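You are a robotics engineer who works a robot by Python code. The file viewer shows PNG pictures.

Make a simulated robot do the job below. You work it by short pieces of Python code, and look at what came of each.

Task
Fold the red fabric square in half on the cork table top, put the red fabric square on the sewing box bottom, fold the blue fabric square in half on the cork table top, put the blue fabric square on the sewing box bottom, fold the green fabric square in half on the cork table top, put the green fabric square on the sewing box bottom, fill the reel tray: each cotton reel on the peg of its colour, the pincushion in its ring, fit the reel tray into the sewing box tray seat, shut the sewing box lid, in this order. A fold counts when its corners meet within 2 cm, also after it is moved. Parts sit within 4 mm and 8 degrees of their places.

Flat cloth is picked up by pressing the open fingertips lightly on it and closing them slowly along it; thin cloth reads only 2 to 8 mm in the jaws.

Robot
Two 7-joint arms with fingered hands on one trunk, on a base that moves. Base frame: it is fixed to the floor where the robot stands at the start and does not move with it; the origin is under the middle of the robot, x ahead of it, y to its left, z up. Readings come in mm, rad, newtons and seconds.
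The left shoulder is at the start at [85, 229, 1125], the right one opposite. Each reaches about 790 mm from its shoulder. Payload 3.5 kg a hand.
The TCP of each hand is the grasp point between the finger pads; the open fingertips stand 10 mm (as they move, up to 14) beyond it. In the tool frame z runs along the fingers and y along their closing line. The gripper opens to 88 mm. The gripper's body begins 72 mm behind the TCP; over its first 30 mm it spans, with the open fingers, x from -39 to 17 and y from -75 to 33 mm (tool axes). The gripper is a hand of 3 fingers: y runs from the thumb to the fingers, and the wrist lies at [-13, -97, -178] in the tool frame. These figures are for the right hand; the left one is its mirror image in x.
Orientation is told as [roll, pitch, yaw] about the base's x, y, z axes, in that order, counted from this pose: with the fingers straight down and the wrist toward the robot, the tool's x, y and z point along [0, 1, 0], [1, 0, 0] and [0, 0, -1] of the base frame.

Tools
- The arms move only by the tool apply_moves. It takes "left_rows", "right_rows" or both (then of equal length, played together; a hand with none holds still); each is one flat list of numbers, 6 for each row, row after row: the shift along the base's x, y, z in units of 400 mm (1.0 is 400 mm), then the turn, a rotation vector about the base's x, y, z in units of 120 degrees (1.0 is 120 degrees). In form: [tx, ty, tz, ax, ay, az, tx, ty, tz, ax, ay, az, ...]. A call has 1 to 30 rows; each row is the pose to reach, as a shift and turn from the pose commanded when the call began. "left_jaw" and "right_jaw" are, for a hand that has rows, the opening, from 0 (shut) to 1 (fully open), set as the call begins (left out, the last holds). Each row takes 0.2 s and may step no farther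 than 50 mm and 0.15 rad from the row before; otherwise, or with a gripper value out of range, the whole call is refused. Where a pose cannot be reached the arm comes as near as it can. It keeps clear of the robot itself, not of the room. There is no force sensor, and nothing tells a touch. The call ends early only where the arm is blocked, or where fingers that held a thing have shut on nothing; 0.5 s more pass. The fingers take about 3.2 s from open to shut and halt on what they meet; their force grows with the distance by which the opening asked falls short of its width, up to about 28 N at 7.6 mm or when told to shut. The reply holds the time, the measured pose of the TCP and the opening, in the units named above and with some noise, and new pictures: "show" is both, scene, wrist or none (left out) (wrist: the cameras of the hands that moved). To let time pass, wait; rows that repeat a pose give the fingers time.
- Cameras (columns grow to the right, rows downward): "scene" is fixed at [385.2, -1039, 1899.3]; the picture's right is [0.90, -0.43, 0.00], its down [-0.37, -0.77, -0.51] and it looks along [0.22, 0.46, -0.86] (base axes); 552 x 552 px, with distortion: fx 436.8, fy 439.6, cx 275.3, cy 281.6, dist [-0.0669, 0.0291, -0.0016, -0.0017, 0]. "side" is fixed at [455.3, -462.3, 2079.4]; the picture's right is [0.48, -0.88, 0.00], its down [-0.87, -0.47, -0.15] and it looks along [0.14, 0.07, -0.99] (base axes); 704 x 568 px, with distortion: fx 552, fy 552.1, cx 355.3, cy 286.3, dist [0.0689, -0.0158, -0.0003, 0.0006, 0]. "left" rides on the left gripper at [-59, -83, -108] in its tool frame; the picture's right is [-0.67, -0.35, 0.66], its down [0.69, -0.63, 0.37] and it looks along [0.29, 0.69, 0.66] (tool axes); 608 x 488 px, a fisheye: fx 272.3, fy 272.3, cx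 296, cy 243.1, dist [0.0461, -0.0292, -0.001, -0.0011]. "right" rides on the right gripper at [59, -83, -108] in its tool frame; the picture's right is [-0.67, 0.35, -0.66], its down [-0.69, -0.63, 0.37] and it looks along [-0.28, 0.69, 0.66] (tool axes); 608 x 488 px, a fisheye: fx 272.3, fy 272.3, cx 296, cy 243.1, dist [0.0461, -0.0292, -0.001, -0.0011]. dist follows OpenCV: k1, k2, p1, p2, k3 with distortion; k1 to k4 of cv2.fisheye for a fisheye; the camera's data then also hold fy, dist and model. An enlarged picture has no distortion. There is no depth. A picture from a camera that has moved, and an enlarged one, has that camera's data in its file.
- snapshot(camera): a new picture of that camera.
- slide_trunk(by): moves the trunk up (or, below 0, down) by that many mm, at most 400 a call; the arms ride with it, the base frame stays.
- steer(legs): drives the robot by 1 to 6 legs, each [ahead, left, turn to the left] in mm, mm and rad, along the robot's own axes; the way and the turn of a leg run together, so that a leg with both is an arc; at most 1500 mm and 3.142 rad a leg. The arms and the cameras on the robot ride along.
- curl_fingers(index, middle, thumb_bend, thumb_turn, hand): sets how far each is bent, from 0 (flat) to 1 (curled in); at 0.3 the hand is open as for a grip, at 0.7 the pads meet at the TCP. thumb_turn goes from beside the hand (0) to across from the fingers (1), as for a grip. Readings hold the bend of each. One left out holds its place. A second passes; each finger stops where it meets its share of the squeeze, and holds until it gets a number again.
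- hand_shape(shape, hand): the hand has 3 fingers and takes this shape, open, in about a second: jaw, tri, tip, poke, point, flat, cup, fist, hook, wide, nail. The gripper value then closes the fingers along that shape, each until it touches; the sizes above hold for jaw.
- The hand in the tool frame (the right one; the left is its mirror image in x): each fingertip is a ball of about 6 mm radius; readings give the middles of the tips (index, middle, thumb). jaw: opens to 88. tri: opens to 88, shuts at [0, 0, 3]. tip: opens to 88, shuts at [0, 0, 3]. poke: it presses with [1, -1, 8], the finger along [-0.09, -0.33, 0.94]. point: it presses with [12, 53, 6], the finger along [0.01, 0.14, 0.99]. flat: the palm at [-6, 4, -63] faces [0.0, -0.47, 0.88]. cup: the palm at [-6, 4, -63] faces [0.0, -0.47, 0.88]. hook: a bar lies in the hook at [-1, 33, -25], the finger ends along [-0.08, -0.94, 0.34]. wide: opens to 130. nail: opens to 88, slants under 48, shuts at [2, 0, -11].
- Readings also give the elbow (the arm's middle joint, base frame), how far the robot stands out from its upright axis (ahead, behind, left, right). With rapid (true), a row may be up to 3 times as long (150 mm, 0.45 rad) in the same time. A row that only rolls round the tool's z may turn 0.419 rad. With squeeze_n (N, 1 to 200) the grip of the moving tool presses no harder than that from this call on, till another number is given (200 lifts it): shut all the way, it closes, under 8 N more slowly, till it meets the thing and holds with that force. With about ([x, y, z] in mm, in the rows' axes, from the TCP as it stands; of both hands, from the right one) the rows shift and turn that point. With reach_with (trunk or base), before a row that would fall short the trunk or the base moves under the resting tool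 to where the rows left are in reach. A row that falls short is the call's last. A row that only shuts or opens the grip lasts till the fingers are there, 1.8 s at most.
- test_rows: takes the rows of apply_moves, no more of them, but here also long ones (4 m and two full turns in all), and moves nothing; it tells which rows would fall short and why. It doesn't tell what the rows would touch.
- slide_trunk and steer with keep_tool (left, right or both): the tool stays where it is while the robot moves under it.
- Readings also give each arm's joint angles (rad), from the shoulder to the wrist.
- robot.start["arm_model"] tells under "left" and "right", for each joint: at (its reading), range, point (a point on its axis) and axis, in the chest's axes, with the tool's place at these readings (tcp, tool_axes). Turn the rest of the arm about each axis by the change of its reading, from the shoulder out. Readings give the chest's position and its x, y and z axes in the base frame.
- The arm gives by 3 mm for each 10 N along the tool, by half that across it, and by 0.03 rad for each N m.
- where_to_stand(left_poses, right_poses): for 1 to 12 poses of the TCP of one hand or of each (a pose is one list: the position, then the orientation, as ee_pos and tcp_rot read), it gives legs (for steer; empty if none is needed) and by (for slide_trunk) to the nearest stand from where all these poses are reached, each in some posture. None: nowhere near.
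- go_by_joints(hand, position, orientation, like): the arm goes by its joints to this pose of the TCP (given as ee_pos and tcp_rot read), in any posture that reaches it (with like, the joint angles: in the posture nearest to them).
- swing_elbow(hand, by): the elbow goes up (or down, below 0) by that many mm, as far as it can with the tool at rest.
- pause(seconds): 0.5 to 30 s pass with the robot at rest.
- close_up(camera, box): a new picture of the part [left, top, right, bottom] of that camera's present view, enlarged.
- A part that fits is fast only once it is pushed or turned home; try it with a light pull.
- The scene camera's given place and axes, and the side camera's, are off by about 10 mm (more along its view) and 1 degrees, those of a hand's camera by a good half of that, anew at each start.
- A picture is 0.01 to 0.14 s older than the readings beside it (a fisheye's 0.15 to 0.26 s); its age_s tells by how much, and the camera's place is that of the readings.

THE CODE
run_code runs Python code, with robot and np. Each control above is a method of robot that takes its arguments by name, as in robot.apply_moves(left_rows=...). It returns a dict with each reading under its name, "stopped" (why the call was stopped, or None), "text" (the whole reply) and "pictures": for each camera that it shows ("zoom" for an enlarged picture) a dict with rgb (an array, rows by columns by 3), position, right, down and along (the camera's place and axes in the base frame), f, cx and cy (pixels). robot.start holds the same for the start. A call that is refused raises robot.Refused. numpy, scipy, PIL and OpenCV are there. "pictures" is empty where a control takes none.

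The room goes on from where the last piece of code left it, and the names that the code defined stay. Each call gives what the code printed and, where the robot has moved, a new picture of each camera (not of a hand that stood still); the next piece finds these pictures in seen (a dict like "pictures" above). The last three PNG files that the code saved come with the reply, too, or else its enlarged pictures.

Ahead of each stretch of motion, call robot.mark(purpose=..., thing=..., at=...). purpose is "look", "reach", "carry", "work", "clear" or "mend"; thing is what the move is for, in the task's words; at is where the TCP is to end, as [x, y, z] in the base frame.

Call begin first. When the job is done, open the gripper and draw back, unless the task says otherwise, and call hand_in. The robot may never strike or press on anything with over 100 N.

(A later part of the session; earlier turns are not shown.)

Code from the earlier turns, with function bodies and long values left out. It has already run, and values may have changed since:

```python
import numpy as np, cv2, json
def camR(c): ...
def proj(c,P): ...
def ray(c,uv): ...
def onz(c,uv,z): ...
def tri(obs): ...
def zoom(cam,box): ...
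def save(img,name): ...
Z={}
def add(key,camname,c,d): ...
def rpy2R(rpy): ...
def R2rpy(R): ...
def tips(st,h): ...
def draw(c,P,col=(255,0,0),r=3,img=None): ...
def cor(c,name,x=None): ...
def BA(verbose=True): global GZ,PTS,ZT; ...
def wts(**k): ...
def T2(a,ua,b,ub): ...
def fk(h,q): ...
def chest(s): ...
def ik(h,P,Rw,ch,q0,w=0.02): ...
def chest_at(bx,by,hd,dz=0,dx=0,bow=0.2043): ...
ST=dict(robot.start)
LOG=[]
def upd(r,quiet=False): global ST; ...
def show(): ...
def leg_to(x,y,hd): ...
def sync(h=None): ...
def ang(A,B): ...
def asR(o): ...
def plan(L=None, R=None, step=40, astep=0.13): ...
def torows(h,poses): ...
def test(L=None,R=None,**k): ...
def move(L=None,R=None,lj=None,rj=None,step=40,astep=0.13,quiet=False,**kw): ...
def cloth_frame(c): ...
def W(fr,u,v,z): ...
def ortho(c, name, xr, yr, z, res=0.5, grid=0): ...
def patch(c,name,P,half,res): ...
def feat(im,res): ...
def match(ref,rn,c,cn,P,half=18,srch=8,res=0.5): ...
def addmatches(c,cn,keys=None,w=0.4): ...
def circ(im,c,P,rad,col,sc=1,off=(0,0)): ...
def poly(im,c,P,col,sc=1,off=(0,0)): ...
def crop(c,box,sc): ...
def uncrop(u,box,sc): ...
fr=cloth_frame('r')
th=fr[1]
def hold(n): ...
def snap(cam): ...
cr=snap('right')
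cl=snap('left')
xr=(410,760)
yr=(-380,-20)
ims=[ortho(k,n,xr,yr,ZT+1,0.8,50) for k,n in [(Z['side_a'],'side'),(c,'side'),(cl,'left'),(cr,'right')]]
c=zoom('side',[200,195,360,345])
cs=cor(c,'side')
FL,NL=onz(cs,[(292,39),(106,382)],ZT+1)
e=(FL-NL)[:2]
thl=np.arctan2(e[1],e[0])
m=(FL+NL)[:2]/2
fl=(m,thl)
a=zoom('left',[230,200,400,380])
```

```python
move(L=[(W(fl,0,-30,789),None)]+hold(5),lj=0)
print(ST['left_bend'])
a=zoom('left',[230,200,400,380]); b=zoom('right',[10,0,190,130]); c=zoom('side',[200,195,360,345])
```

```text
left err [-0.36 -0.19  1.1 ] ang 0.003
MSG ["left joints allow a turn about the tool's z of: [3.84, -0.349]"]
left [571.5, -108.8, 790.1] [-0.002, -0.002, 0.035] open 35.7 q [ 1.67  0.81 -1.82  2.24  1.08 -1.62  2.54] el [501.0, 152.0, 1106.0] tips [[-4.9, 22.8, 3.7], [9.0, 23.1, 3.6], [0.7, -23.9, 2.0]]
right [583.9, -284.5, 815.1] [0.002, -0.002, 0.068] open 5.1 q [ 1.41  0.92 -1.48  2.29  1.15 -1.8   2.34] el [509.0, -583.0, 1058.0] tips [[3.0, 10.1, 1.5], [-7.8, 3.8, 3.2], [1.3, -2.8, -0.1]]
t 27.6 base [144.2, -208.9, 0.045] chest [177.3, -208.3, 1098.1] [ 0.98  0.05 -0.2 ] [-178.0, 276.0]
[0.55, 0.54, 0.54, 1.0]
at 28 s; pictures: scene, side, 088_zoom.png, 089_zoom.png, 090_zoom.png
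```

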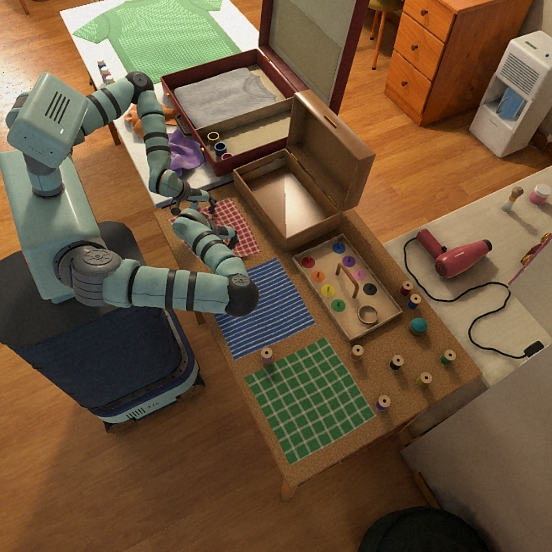

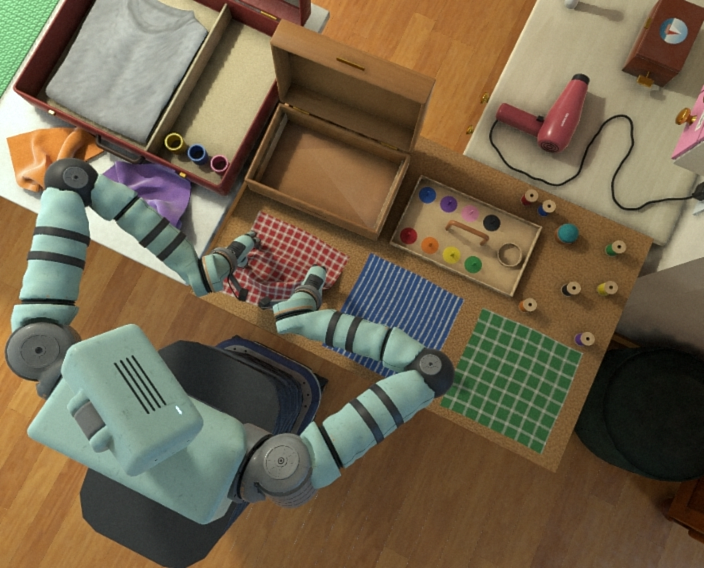

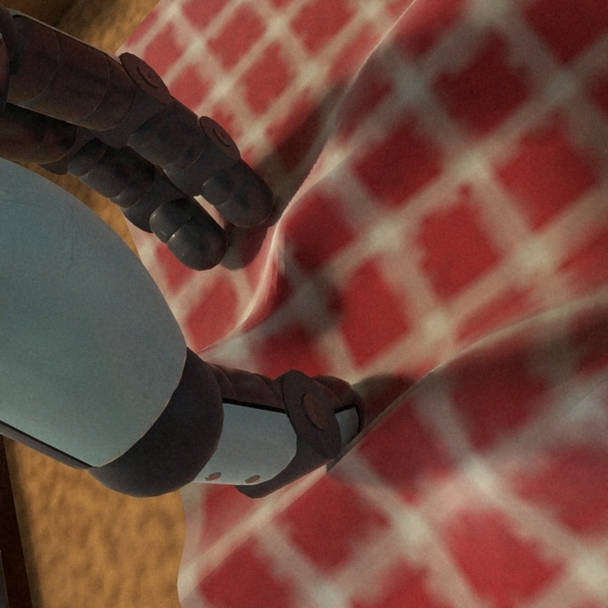

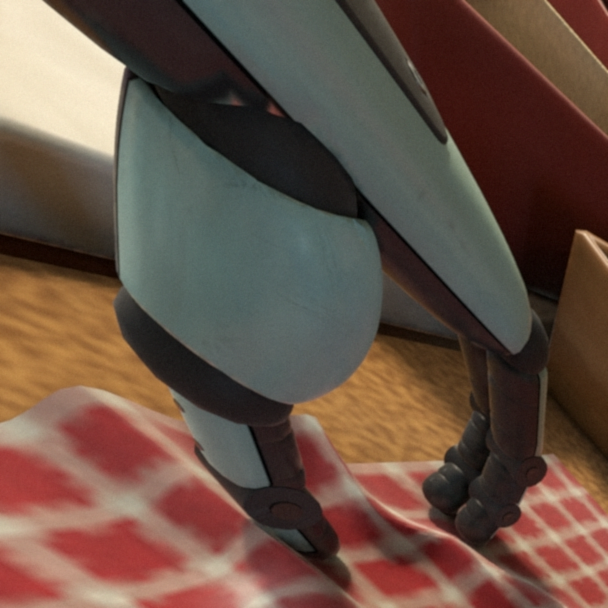

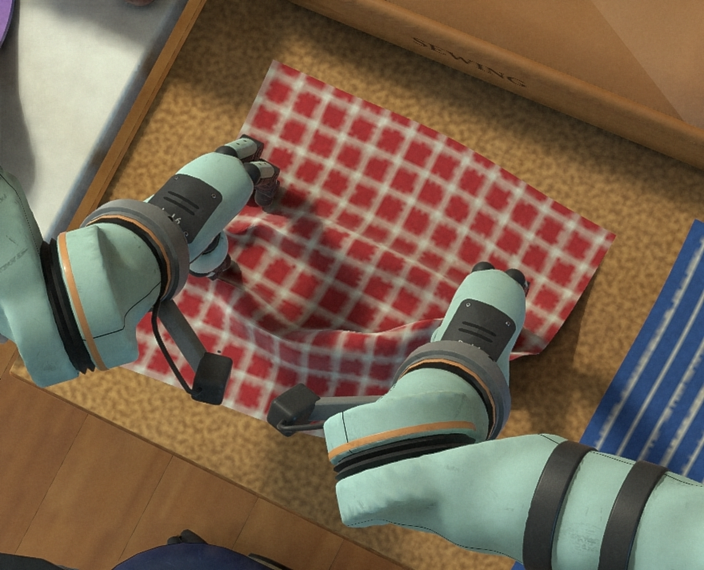

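```python
move(L=[(W(fl,0,-30,790.6),None)]+hold(6),lj=0)
print(ST['left_bend'])
a=zoom('left',[230,200,400,380]); b=zoom('right',[10,0,190,130]); c=zoom('side',[200,195,360,345])
```

```text
left err [ 0.54 -0.19  0.  ] ang 0.000
MSG ["left joints allow a turn about the tool's z of: [3.84, -0.349]"]
left [572.4, -108.8, 790.6] [-0.002, -0.005, 0.035] open 35.1 q [ 1.67  0.81 -1.82  2.24  1.08 -1.62  2.54] el [502.0, 152.0, 1106.0] tips [[-4.8, 24.3, 4.6], [9.0, 23.1, 3.6], [1.0, -24.1, 2.3]]
right [584.0, -284.4, 815.2] [0.002, -0.002, 0.068] open 5.1 q [ 1.41  0.92 -1.48  2.29  1.16 -1.8   2.34] el [509.0, -583.0, 1058.0] tips [[3.0, 10.1, 1.5], [-7.8, 3.8, 3.2], [1.3, -2.8, -0.1]]
t 29.2 base [144.2, -208.9, 0.045] chest [177.8, -208.1, 1098.1] [ 0.98  0.05 -0.2 ] [-178.0, 276.0]
[0.54, 0.54, 0.54, 1.0]
at 30 s; pictures: scene, side, 093_zoom.png, 094_zoom.png, 095_zoom.png
```

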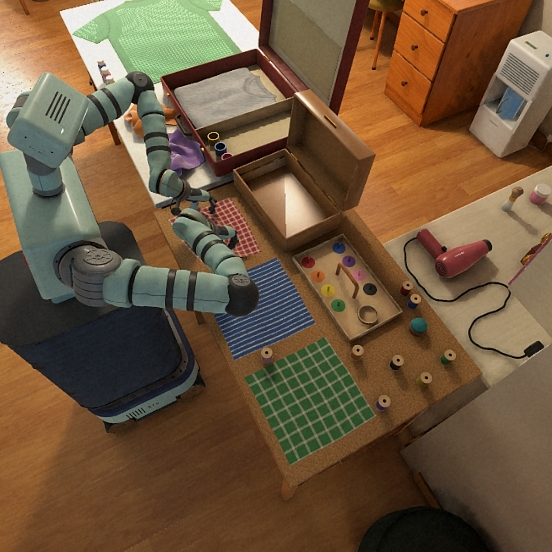

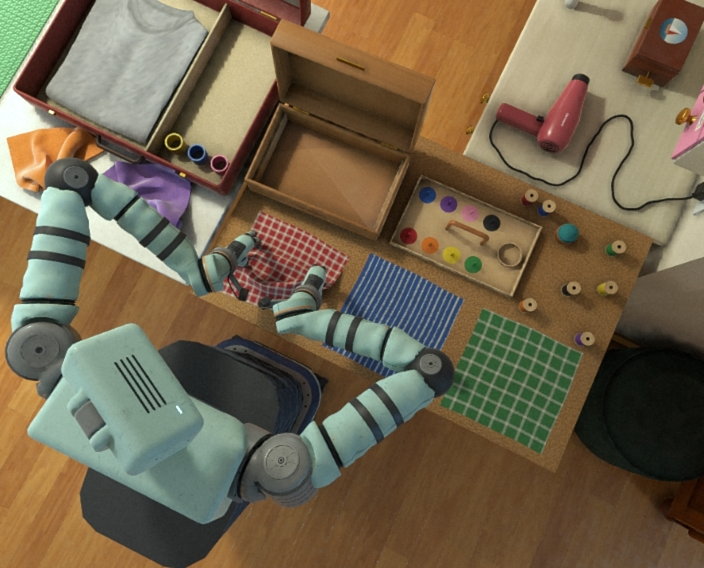

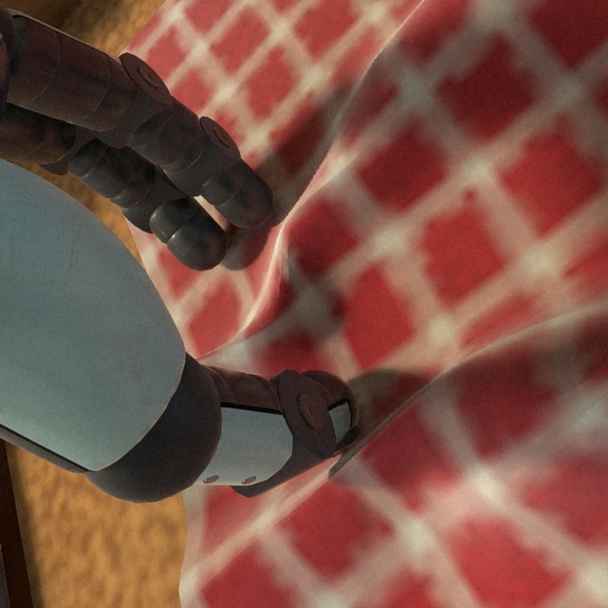

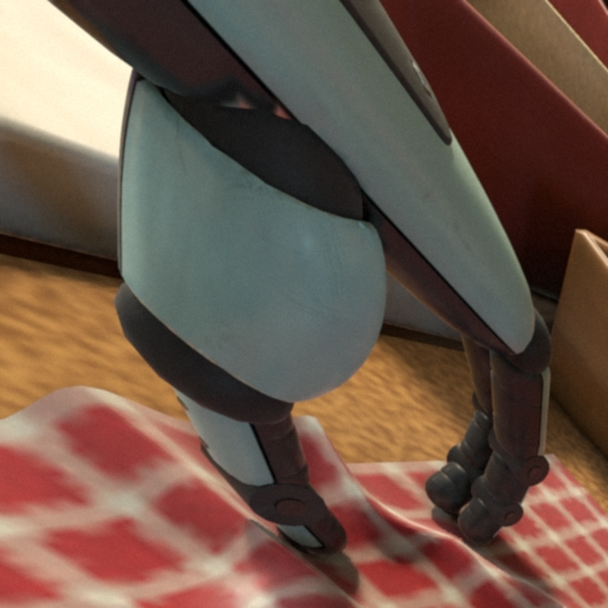

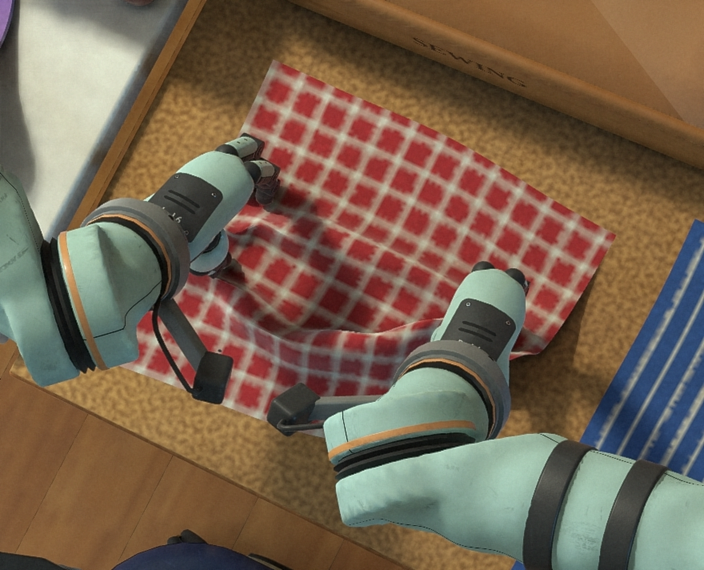

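```python
for l in LOG[-3:]: print(l['text'][:330]); print(l['text'][-500:]); print('---')
a=zoom('left',[270,240,370,370])
```

```text
t: 25.4
left_ee_pos: [571.2, -109.4, 790.0]
left_tcp_rot: [-0.002, -0.005, 0.035]
left_opening: 31.2
left_shape: jaw
left_bend: [0.55, 0.55, 0.55, 1.0]
left_fingertips: [[-5.1, 21.8, 3.4], [9.0, 23.1, 3.6], [-0.3, -21.7, 1.6]]
left_joint angles: [1.667, 0.805, -1.822, 2.238, 1.075, -1.623, 2.546]
left_elbow: [502.0, 152.0, 1105.
 -1.477, 2.293, 1.155, -1.801, 2.342]
right_elbow: [509.0, -583.0, 1058.0]
left joints allow a turn about the tool's z of: [3.84, -0.349]
trunk travel left (down, up): [-178.0, 276.0]
robot x, y, heading: [144.2, -208.9, 0.045]
stands out: [490.0, 260.0, 410.0, 460.0]
chest position: [177.3, -208.2, 1098.2]
chest axes: [[0.978, 0.046, -0.2036], [-0.047, 0.9989, 0.0002], [0.2034, 0.0093, 0.979]]
stopped in row 3 (left hand): the held thing left the tool; the commanded pose is now the measured one
---
t: 27.6
left_ee_pos: [571.5, -108.8, 790.1]
left_tcp_rot: [-0.002, -0.002, 0.035]
left_opening: 35.7
left_shape: jaw
left_bend: [0.55, 0.54, 0.54, 1.0]
left_fingertips: [[-4.9, 22.8, 3.7], [9.0, 23.1, 3.6], [0.7, -23.9, 2.0]]
left_joint angles: [1.667, 0.808, -1.82, 2.236, 1.077, -1.616, 2.539]
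left_elbow: [501.0, 152.0, 1106.0]
t_fingertips: [[3.0, 10.1, 1.5], [-7.8, 3.8, 3.2], [1.3, -2.8, -0.1]]
right_joint angles: [1.41, 0.915, -1.477, 2.292, 1.154, -1.801, 2.34]
right_elbow: [509.0, -583.0, 1058.0]
left joints allow a turn about the tool's z of: [3.84, -0.349]
trunk travel left (down, up): [-178.0, 276.0]
robot x, y, heading: [144.2, -208.9, 0.045]
stands out: [490.0, 260.0, 420.0, 460.0]
chest position: [177.3, -208.3, 1098.1]
chest axes: [[0.978, 0.046, -0.2037], [-0.0469, 0.9989, 0.0003], [0.2035, 0.0093, 0.979]]
---
t: 29.2
left_ee_pos: [572.4, -108.8, 790.6]
left_tcp_rot: [-0.002, -0.005, 0.035]
left_opening: 35.1
left_shape: jaw
left_bend: [0.54, 0.54, 0.54, 1.0]
left_fingertips: [[-4.8, 24.3, 4.6], [9.0, 23.1, 3.6], [1.0, -24.1, 2.3]]
left_joint angles: [1.667, 0.808, -1.82, 2.238, 1.077, -1.621, 2.541]
left_elbow: [502.0, 152.0, 1106.0]
fingertips: [[3.0, 10.1, 1.5], [-7.8, 3.8, 3.2], [1.3, -2.8, -0.1]]
right_joint angles: [1.41, 0.915, -1.477, 2.293, 1.155, -1.801, 2.342]
right_elbow: [509.0, -583.0, 1058.0]
left joints allow a turn about the tool's z of: [3.84, -0.349]
trunk travel left (down, up): [-178.0, 276.0]
robot x, y, heading: [144.2, -208.9, 0.045]
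stands out: [490.0, 260.0, 420.0, 460.0]
chest position: [177.8, -208.1, 1098.1]
chest axes: [[0.9778, 0.046, -0.2042], [-0.0469, 0.9989, 0.0002], [0.204, 0.0094, 0.9789]]
---
at 32 s; pictures: 097_zoom.png
```

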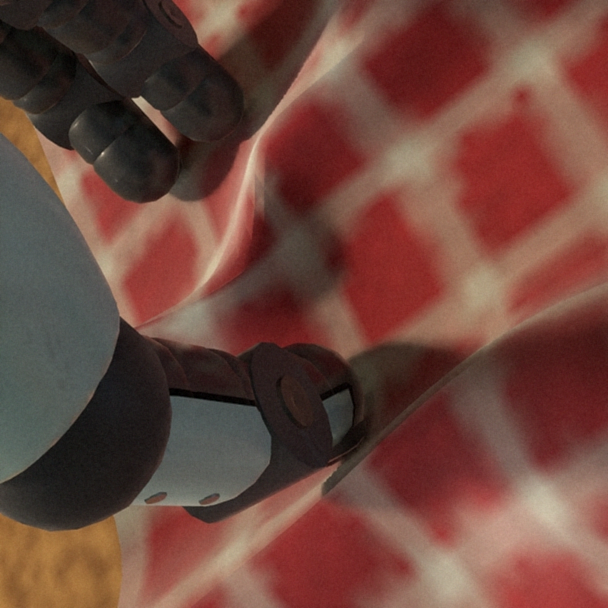

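```python
r=move(L=hold(1),lj=0.01)
print(ST['left_bend'])
a=zoom('left',[230,200,400,380]); b=zoom('right',[10,0,190,130])
```

```text
left err [ 0.64 -0.59  0.8 ] ang 0.000
MSG ["left joints allow a turn about the tool's z of: [3.84, -0.349]"]
left [572.5, -109.2, 791.4] [-0.002, -0.005, 0.035] open 0.0 q [ 1.67  0.81 -1.82  2.24  1.08 -1.62  2.54] el [502.0, 152.0, 1107.0] tips [[-4.8, 2.0, 2.9], [9.4, 1.0, 3.0], [0.5, -7.1, 3.3]]
right [583.9, -284.5, 815.1] [0.002, -0.002, 0.068] open 5.1 q [ 1.41  0.92 -1.48  2.29  1.15 -1.8   2.34] el [509.0, -583.0, 1058.0] tips [[3.0, 10.1, 1.5], [-7.8, 3.8, 3.2], [1.3, -2.8, -0.1]]
t 36.5 base [144.2, -208.9, 0.045] chest [177.5, -208.3, 1098.1] [ 0.98  0.05 -0.2 ] [-178.0, 276.0]
[0.7, 0.71, 0.7, 1.0]
at 37 s; pictures: scene, left, side, 099_zoom.png, 100_zoom.png
```

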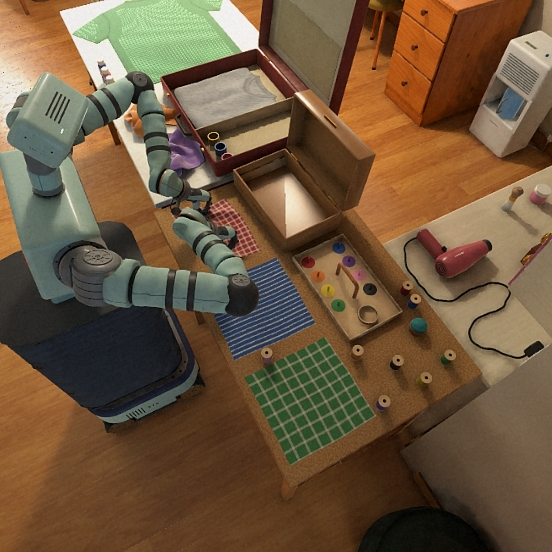

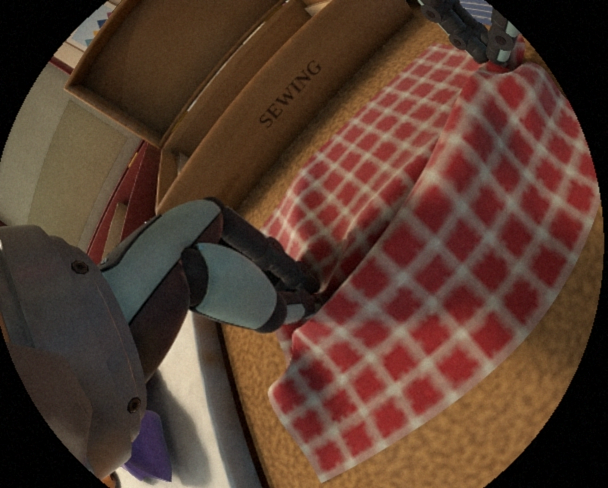

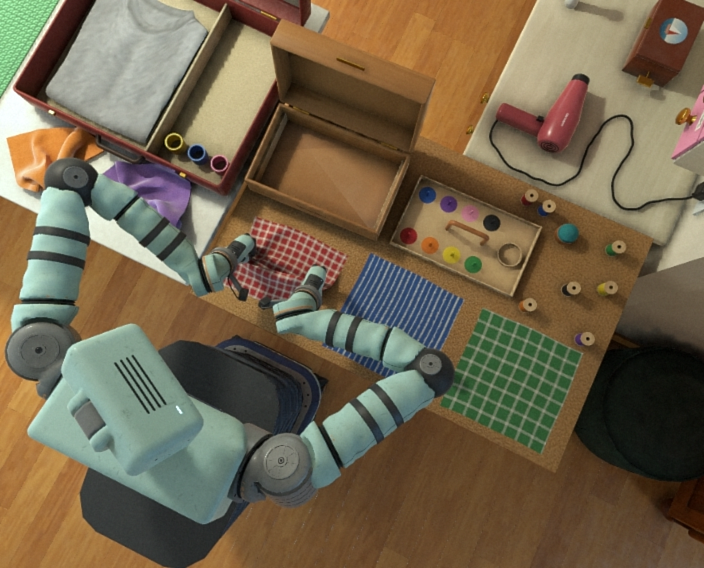

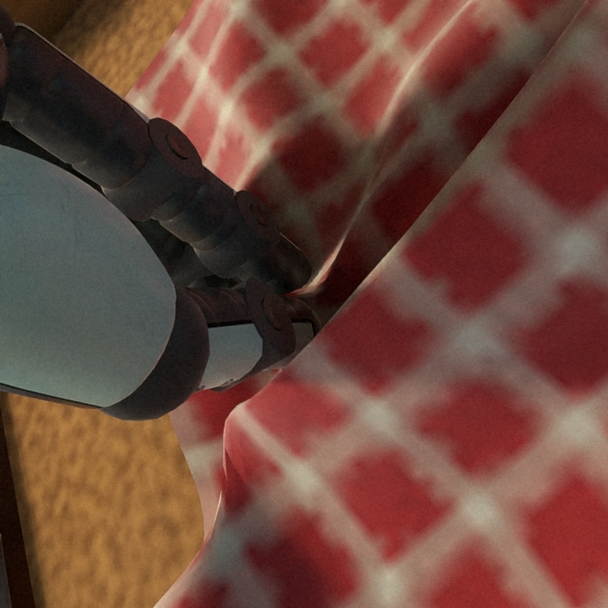

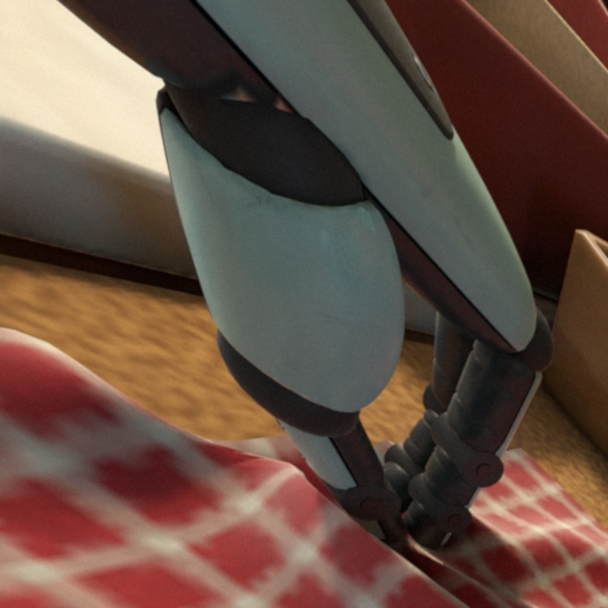

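```python
robot.mark(purpose='work',thing='red fabric square',at=[560,-104,935])
move(L=[([572,-108,815],None,8),([570,-103,870],[0,0,th],15)],R=[([584,-284,820],None,8),([583,-287,870],[0,0,th],15)])
a=zoom('left',[150,100,608,488]); b=zoom('right',[0,100,450,488]); c=zoom('scene',[160,175,280,285])
```

```text
left err [ 0.1 -0.3  0.3] ang 0.005
right err [0.4 0.  0.2] ang 0.005
MSG ["left joints allow a turn about the tool's z of: [1.047, -0.349]", "right joints allow a turn about the tool's z of: [0.349, -3.142]"]
left [570.1, -103.3, 870.3] [0.0, 0.005, 0.07] open 0.0 q [ 1.85  0.92 -1.73  2.35  1.35 -1.66  2.52] el [489.0, 165.0, 1168.0] tips [[-5.6, 3.1, 4.0], [9.4, 1.0, 3.0], [0.5, -7.1, 3.3]]
right [583.4, -287.0, 870.2] [0.002, -0.002, 0.068] open 3.4 q [ 1.53  0.98 -1.4   2.36  1.35 -1.85  2.35] el [510.0, -589.0, 1097.0] tips [[3.5, 10.3, 2.1], [-7.9, 2.3, 2.6], [2.8, -2.0, 0.0]]
t 38.8 base [144.2, -208.9, 0.045] chest [177.6, -208.1, 1098.1] [ 0.98  0.05 -0.2 ] [-178.0, 276.0]
at 40 s; pictures: scene, right, left, side, 103_zoom.png, 104_zoom.png, 105_zoom.png
```

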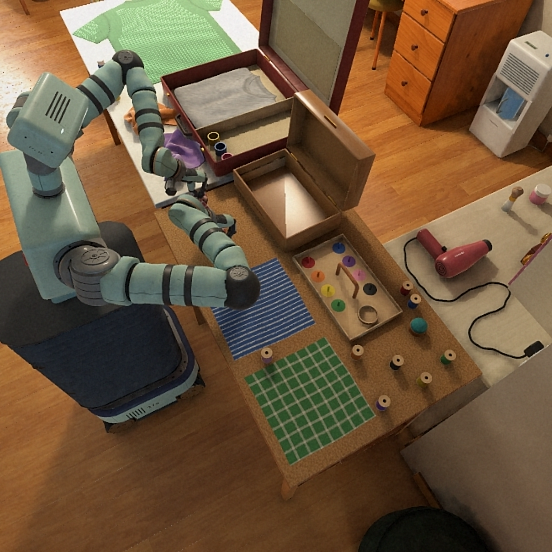

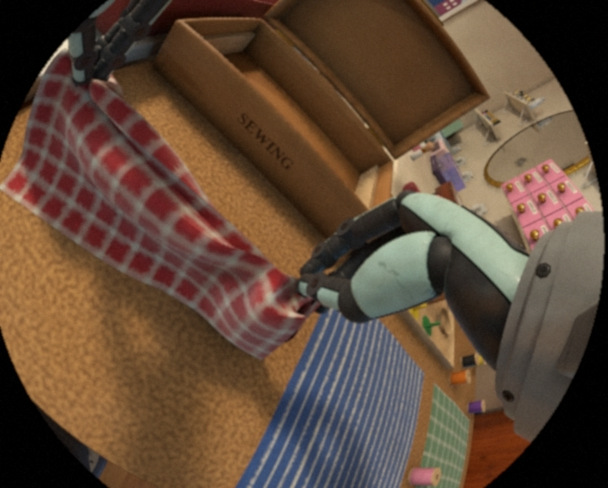

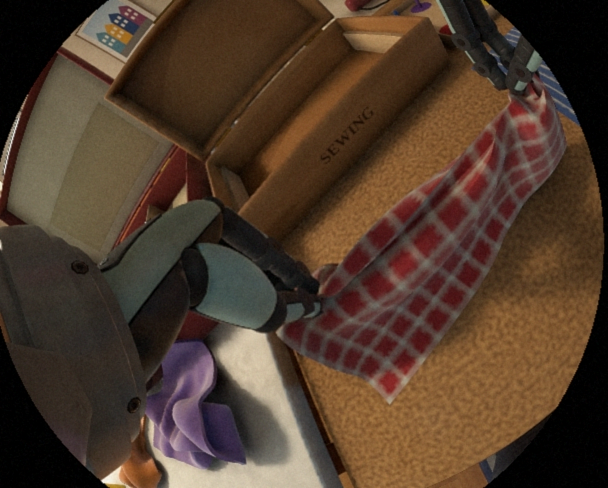

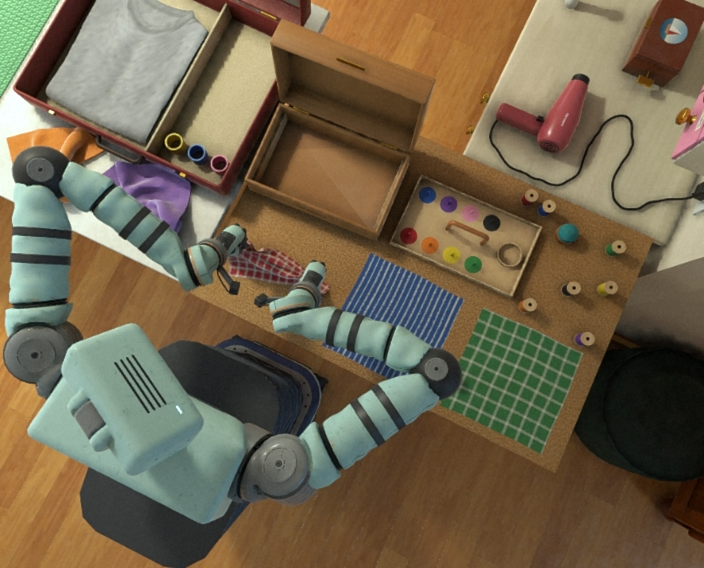

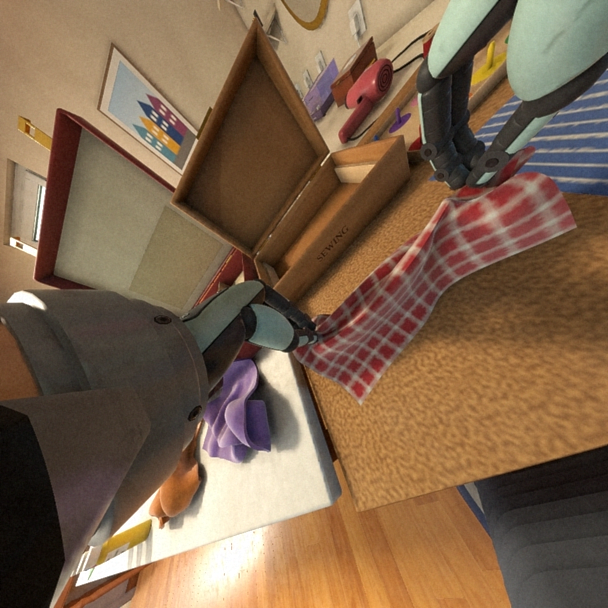

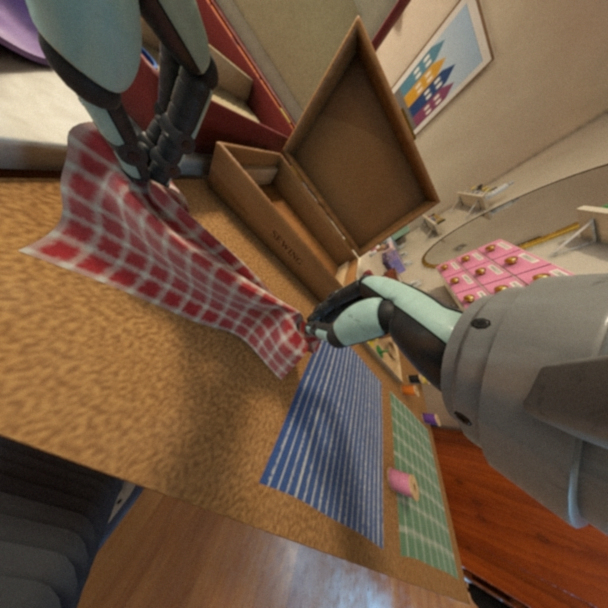

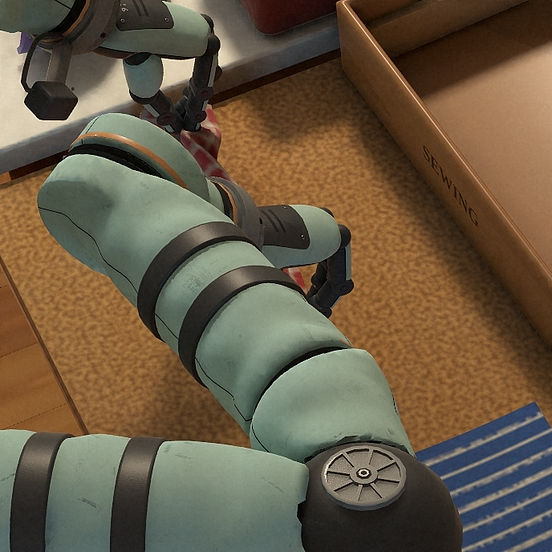

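```python
cl=cor(seen['left'],'left'); cr=cor(seen['right'],'right')
print(tri([(cl,(390,403)),(cr,(2,187))]))
print(tri([(cl,(565,147)),(cr,(262,358))]))
print(tri([(cl,(276,333)),(cr,(50,57))]))
c=zoom('side',[210,215,350,325]); a=zoom('left',[260,230,420,410]); b=zoom('right',[200,240,350,380])
```

```text
(array([504.44, -83.26, 775.72]), array([1.56, 1.56]))
(array([ 566.44, -321.49,  787.91]), array([0.86, 0.86]))
(array([553.79, -79.11, 872.02]), array([4.95, 4.95]))
at 43 s; pictures: 107_zoom.png, 108_zoom.png, 109_zoom.png
```

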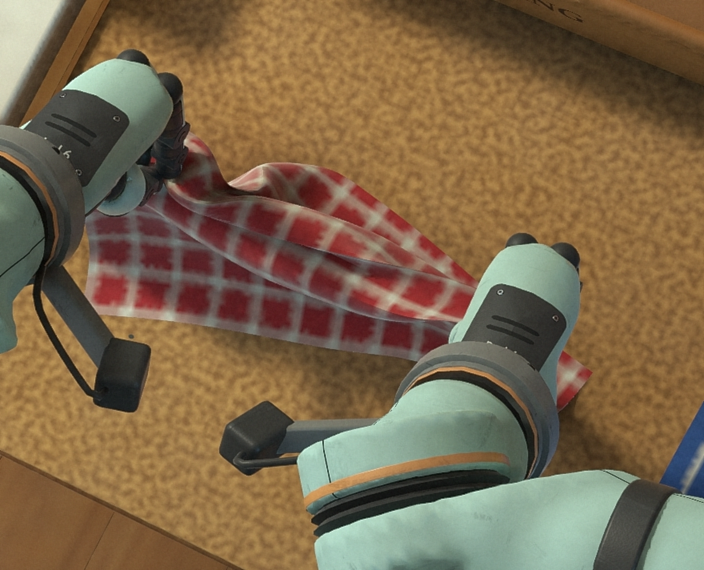

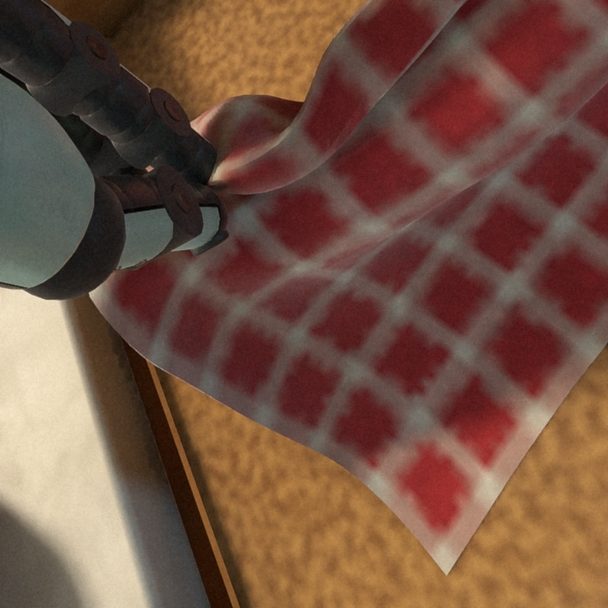

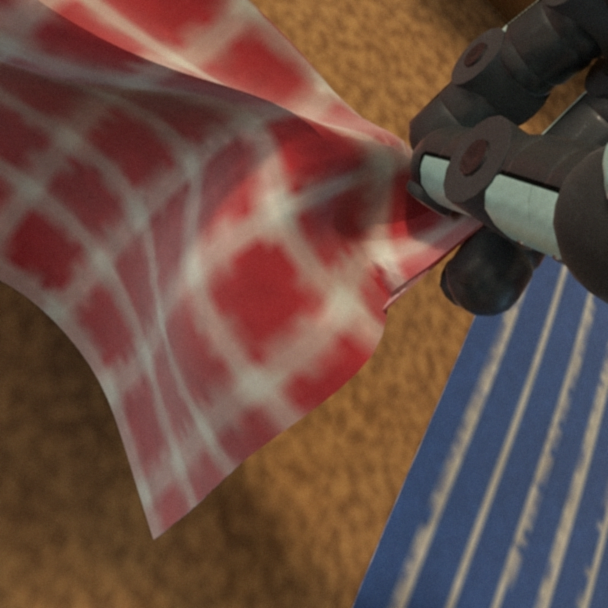

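```python
o=[0,0.35,th]
Lw=[([510,-106,932],o,14)]; Rw=[([523,-293,932],o,14)]
r=test(L=Lw,R=Rw)
if 'every row' in r['text']:
    move(L=Lw,R=Rw)
    c=zoom('side',[190,215,350,345]); a=zoom('left',[260,200,460,420]); b=zoom('right',[140,200,350,400])
```

```text
7 rows: every row is in reach
left fingertips at the last pose, as now bent (base frame): [[512.0, -111.0, 927.0], [509.0, -97.0, 929.0], [502.0, -106.0, 931.0]]
right fingertips at the last pose, as now bent (base frame): [[533.0, -287.0, 924.0], [516.0, -301.0, 938.0], [527.0, -289.0, 931.0]]
left err [ 0.6  0.  -0.2] ang 0.004
right err [ 0.8 -0.1  0.1] ang 0.004
MSG ["left joints allow a turn about the tool's z of: [2.269, -1.222]", "right joints allow a turn about the tool's z of: [1.396, -2.094]"]
left [510.6, -106.0, 931.8] [0.0, 0.347, 0.07] open 0.0 q [ 2.02  1.03 -1.6   2.35  1.92 -1.54  2.25] el [464.0, 178.0, 1221.0] tips [[-5.6, 3.1, 4.0], [9.4, 1.0, 3.0], [-0.3, -5.4, 2.7]]
right [523.8, -293.1, 932.1] [0.002, 0.353, 0.07] open 0.0 q [ 1.74  1.07 -1.31  2.36  1.97 -1.79  2.23] el [501.0, -594.0, 1162.0] tips [[4.9, 10.7, 3.7], [-8.1, -10.1, -3.2], [3.0, 3.2, -1.2]]
t 47.6 base [144.2, -208.9, 0.045] chest [177.9, -208.0, 1098.1] [ 0.98  0.05 -0.2 ] [-178.0, 276.0]
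at 48 s; pictures: scene, right, left, side, 112_zoom.png, 113_zoom.png, 114_zoom.png
```

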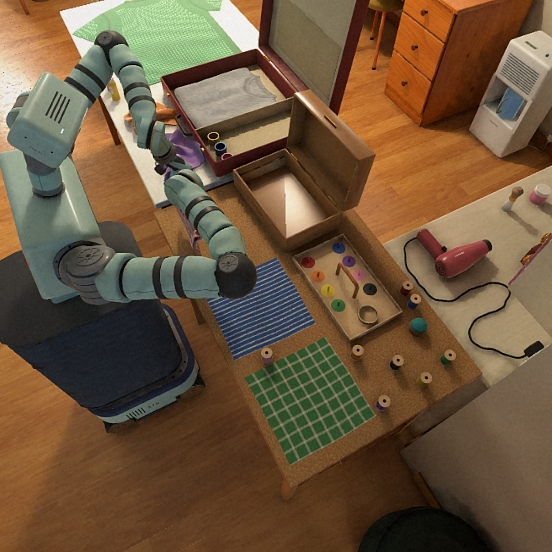

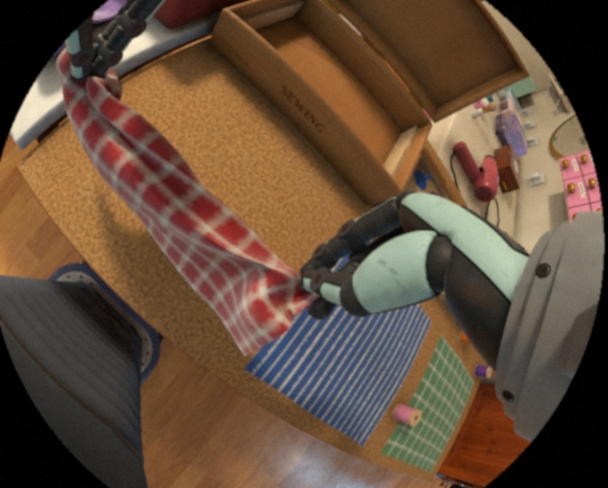

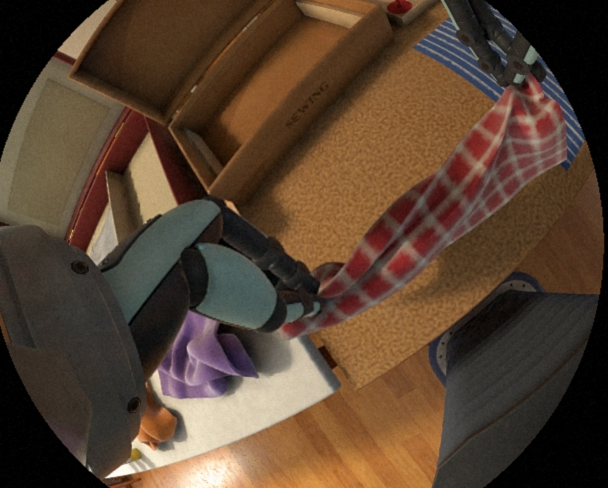

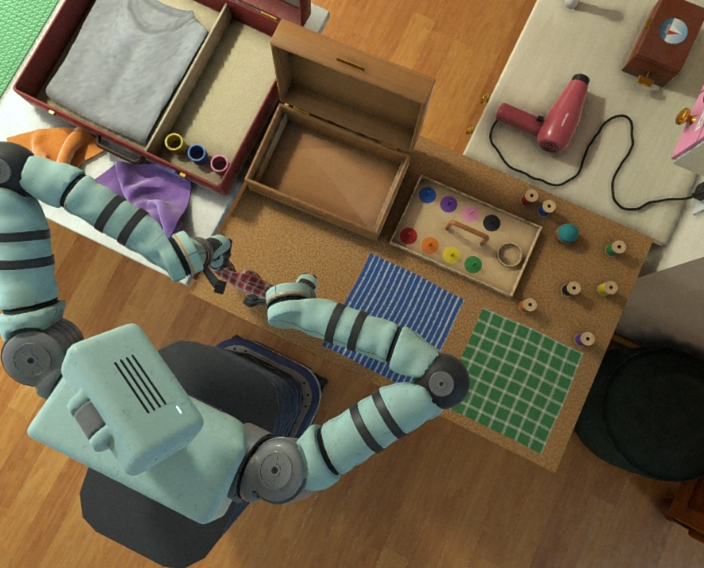

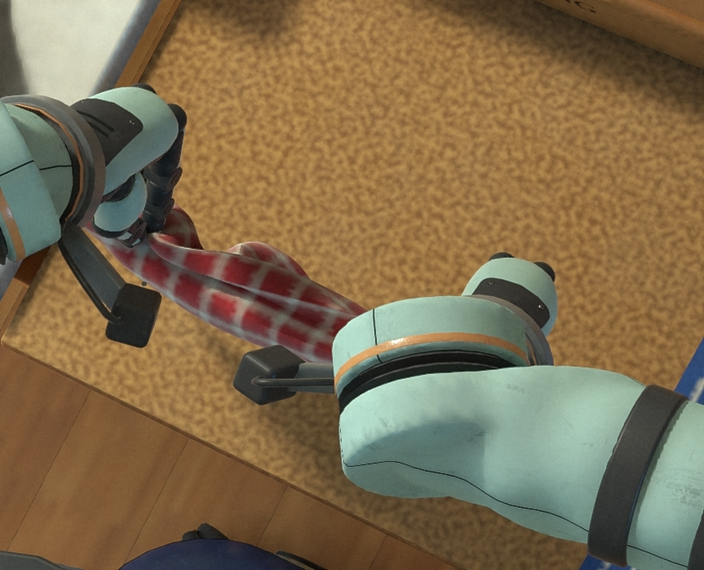

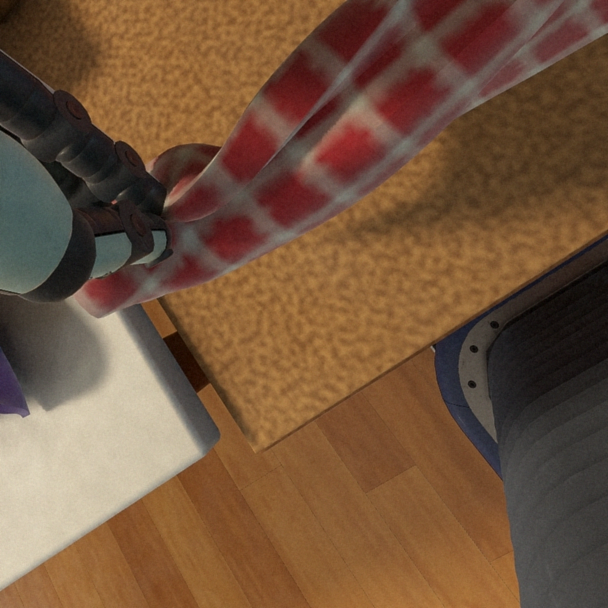

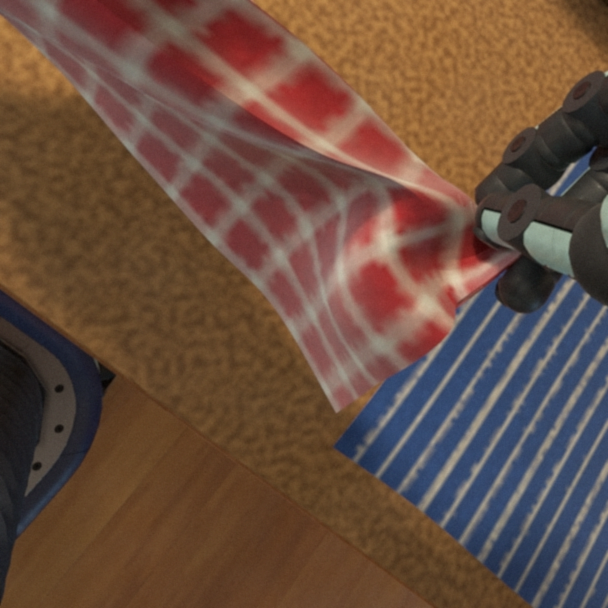

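```python
robot.mark(purpose='work',thing='red fabric square',at=[655,-96,797])
f0=(np.array([516.5,-199.5]),th)
def both(f,path,half=93.7):
    return dict(L=[(W(f,u,half,z),[0,p,f[1]],s) for u,z,p,s in path],R=[(W(f,u,-half,z),[0,p,f[1]],s) for u,z,p,s in path])
move(**both(f0,[(20,900,.35,18),(55,868,.3,16),(100,832,.22,16),(135,805,.15,14),(143,797,.15,8)]))
c=zoom('side',[200,195,360,345]); a=zoom('left',[260,200,560,488]); b=zoom('right',[50,200,350,488])
```

```text
left err [ 0.99 -0.12 -0.1 ] ang 0.004
right err [ 0.55  0.6  -0.7 ] ang 0.003
MSG ["left joints allow a turn about the tool's z of: [0.873, -1.571]", "right joints allow a turn about the tool's z of: [1.571, -2.793]"]
left [653.4, -95.9, 796.9] [-0.003, 0.15, 0.068] open 0.0 q [ 1.64  0.84 -1.66  1.89  1.3  -1.35  2.04] el [497.0, 162.0, 1106.0] tips [[-5.6, 3.1, 4.0], [9.4, 1.0, 3.0], [-0.3, -5.4, 2.7]]
right [666.4, -282.1, 796.3] [0.002, 0.148, 0.073] open 0.0 q [ 1.38  0.86 -1.35  1.89  1.28 -1.53  1.87] el [514.0, -570.0, 1047.0] tips [[4.9, 10.7, 3.7], [-8.1, -10.1, -3.2], [3.0, 3.2, -1.2]]
t 52.0 base [144.2, -208.9, 0.045] chest [178.4, -207.9, 1098.1] [ 0.98  0.05 -0.2 ] [-178.0, 276.0]
at 52 s; pictures: scene, right, left, side, 117_zoom.png, 118_zoom.png, 119_zoom.png
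```

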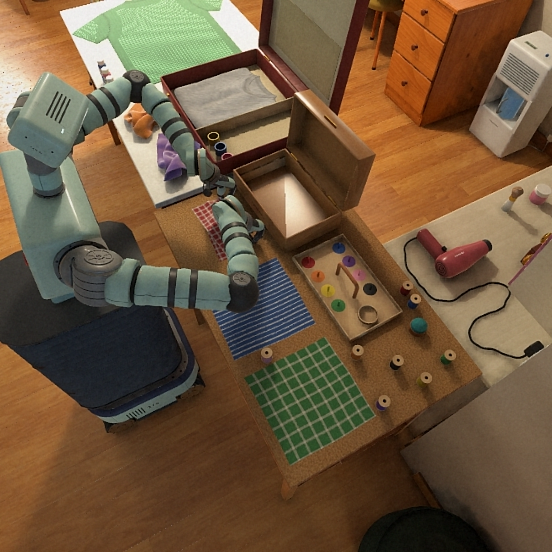

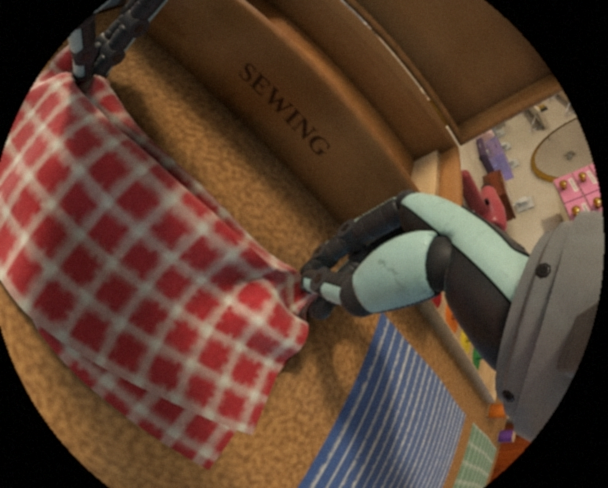

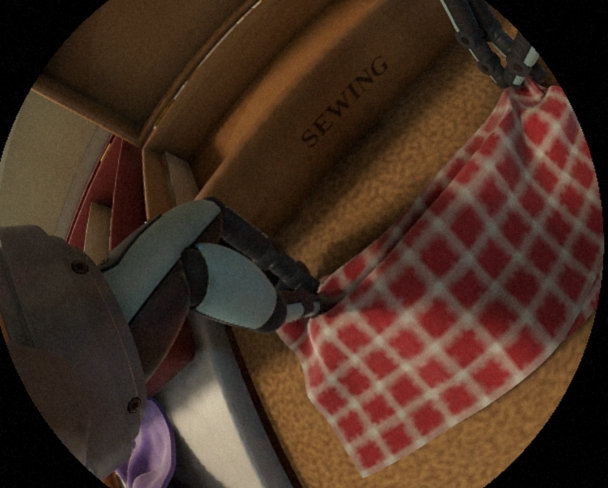

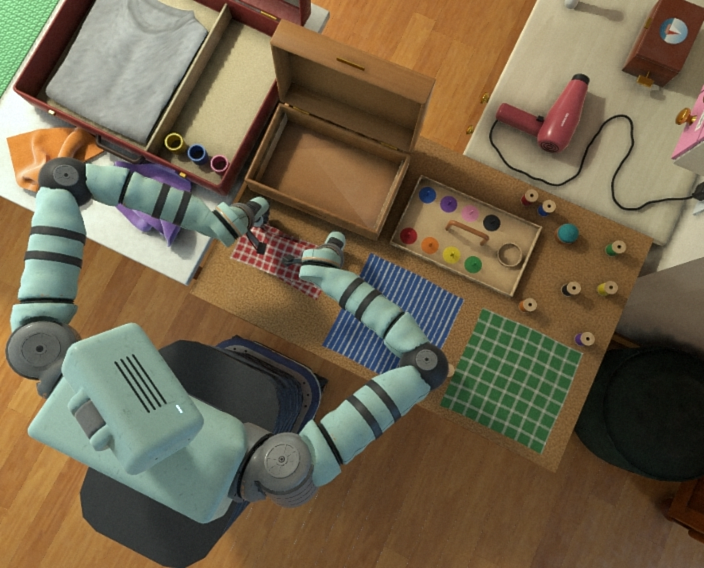

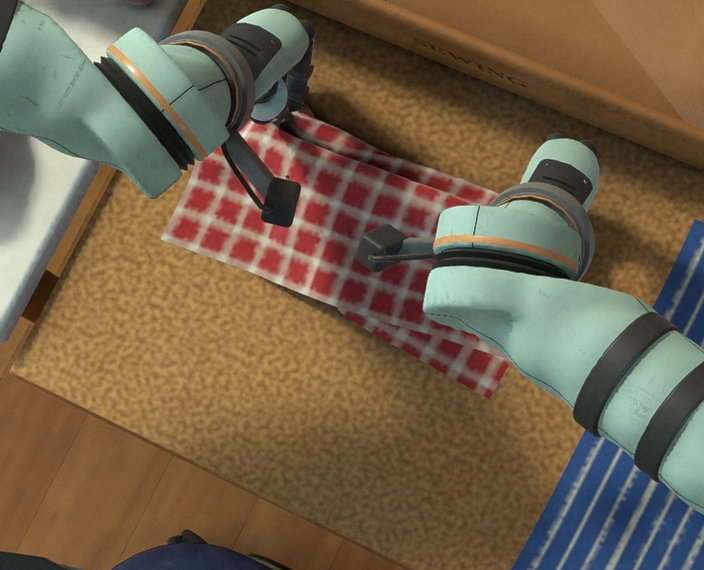

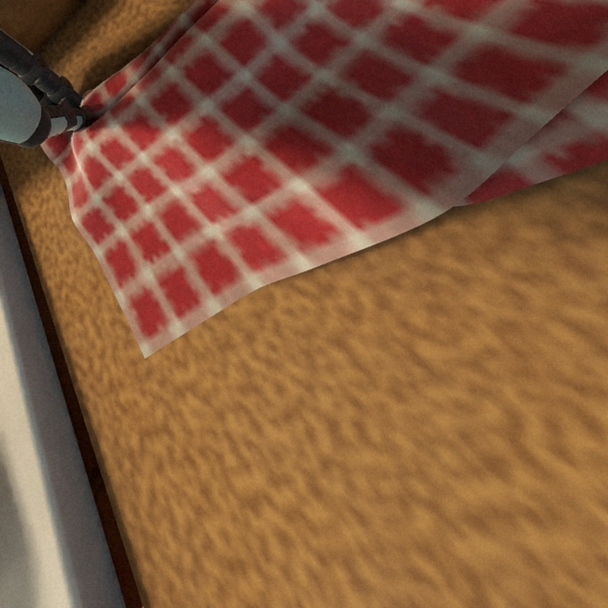

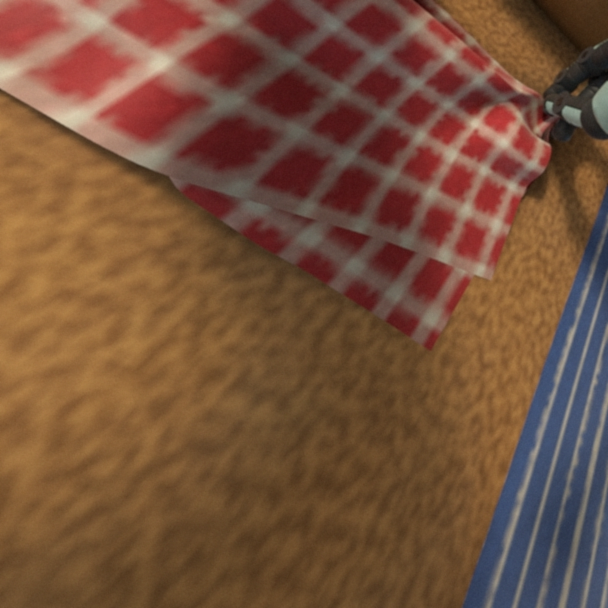

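```python
robot.mark(purpose='clear',thing='red fabric square',at=[635,-96,860])
move(L=hold(1),R=hold(1),lj=0.3,rj=0.3,quiet=True)
move(**both(f0,[(140,815,.12,9),(120,865,0,18)]),lj=0.5,rj=0.5)
c=zoom('side',[200,195,360,345]); a=zoom('left',[260,200,460,440]); b=zoom('right',[140,200,350,440])
```

```text
left err [ 0.79  0.08 -0.1 ] ang 0.005
right err [ 0.45 -0.   -0.4 ] ang 0.002
MSG ["left joints allow a turn about the tool's z of: [0.873, -1.571]", "right joints allow a turn about the tool's z of: [1.571, -2.793]"]
left err [ 0.03 -0.27 -0.3 ] ang 0.005
right err [ 0.29 -0.05  0.  ] ang 0.003
MSG ["left joints allow a turn about the tool's z of: [0.873, -0.698]", "right joints allow a turn about the tool's z of: [0.698, -2.793]"]
left [629.5, -97.7, 864.7] [-0.002, 0.003, 0.068] open 43.5 q [ 1.78  0.93 -1.66  2.14  1.3  -1.53  2.27] el [488.0, 173.0, 1151.0] tips [[-4.9, 28.0, 3.4], [9.6, 28.0, 2.1], [0.5, -27.5, 1.7]]
right [643.2, -284.4, 865.0] [0.002, 0.002, 0.073] open 43.5 q [ 1.47  0.96 -1.32  2.14  1.3  -1.71  2.09] el [510.0, -587.0, 1082.0] tips [[5.6, 28.0, 3.4], [-9.4, 27.3, 3.4], [0.0, -28.9, 1.9]]
t 54.8 base [144.2, -208.9, 0.045] chest [177.6, -208.0, 1098.4] [ 0.98  0.05 -0.2 ] [-178.0, 276.0]
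at 55 s; pictures: scene, right, left, side, 123_zoom.png, 124_zoom.png, 125_zoom.png
```

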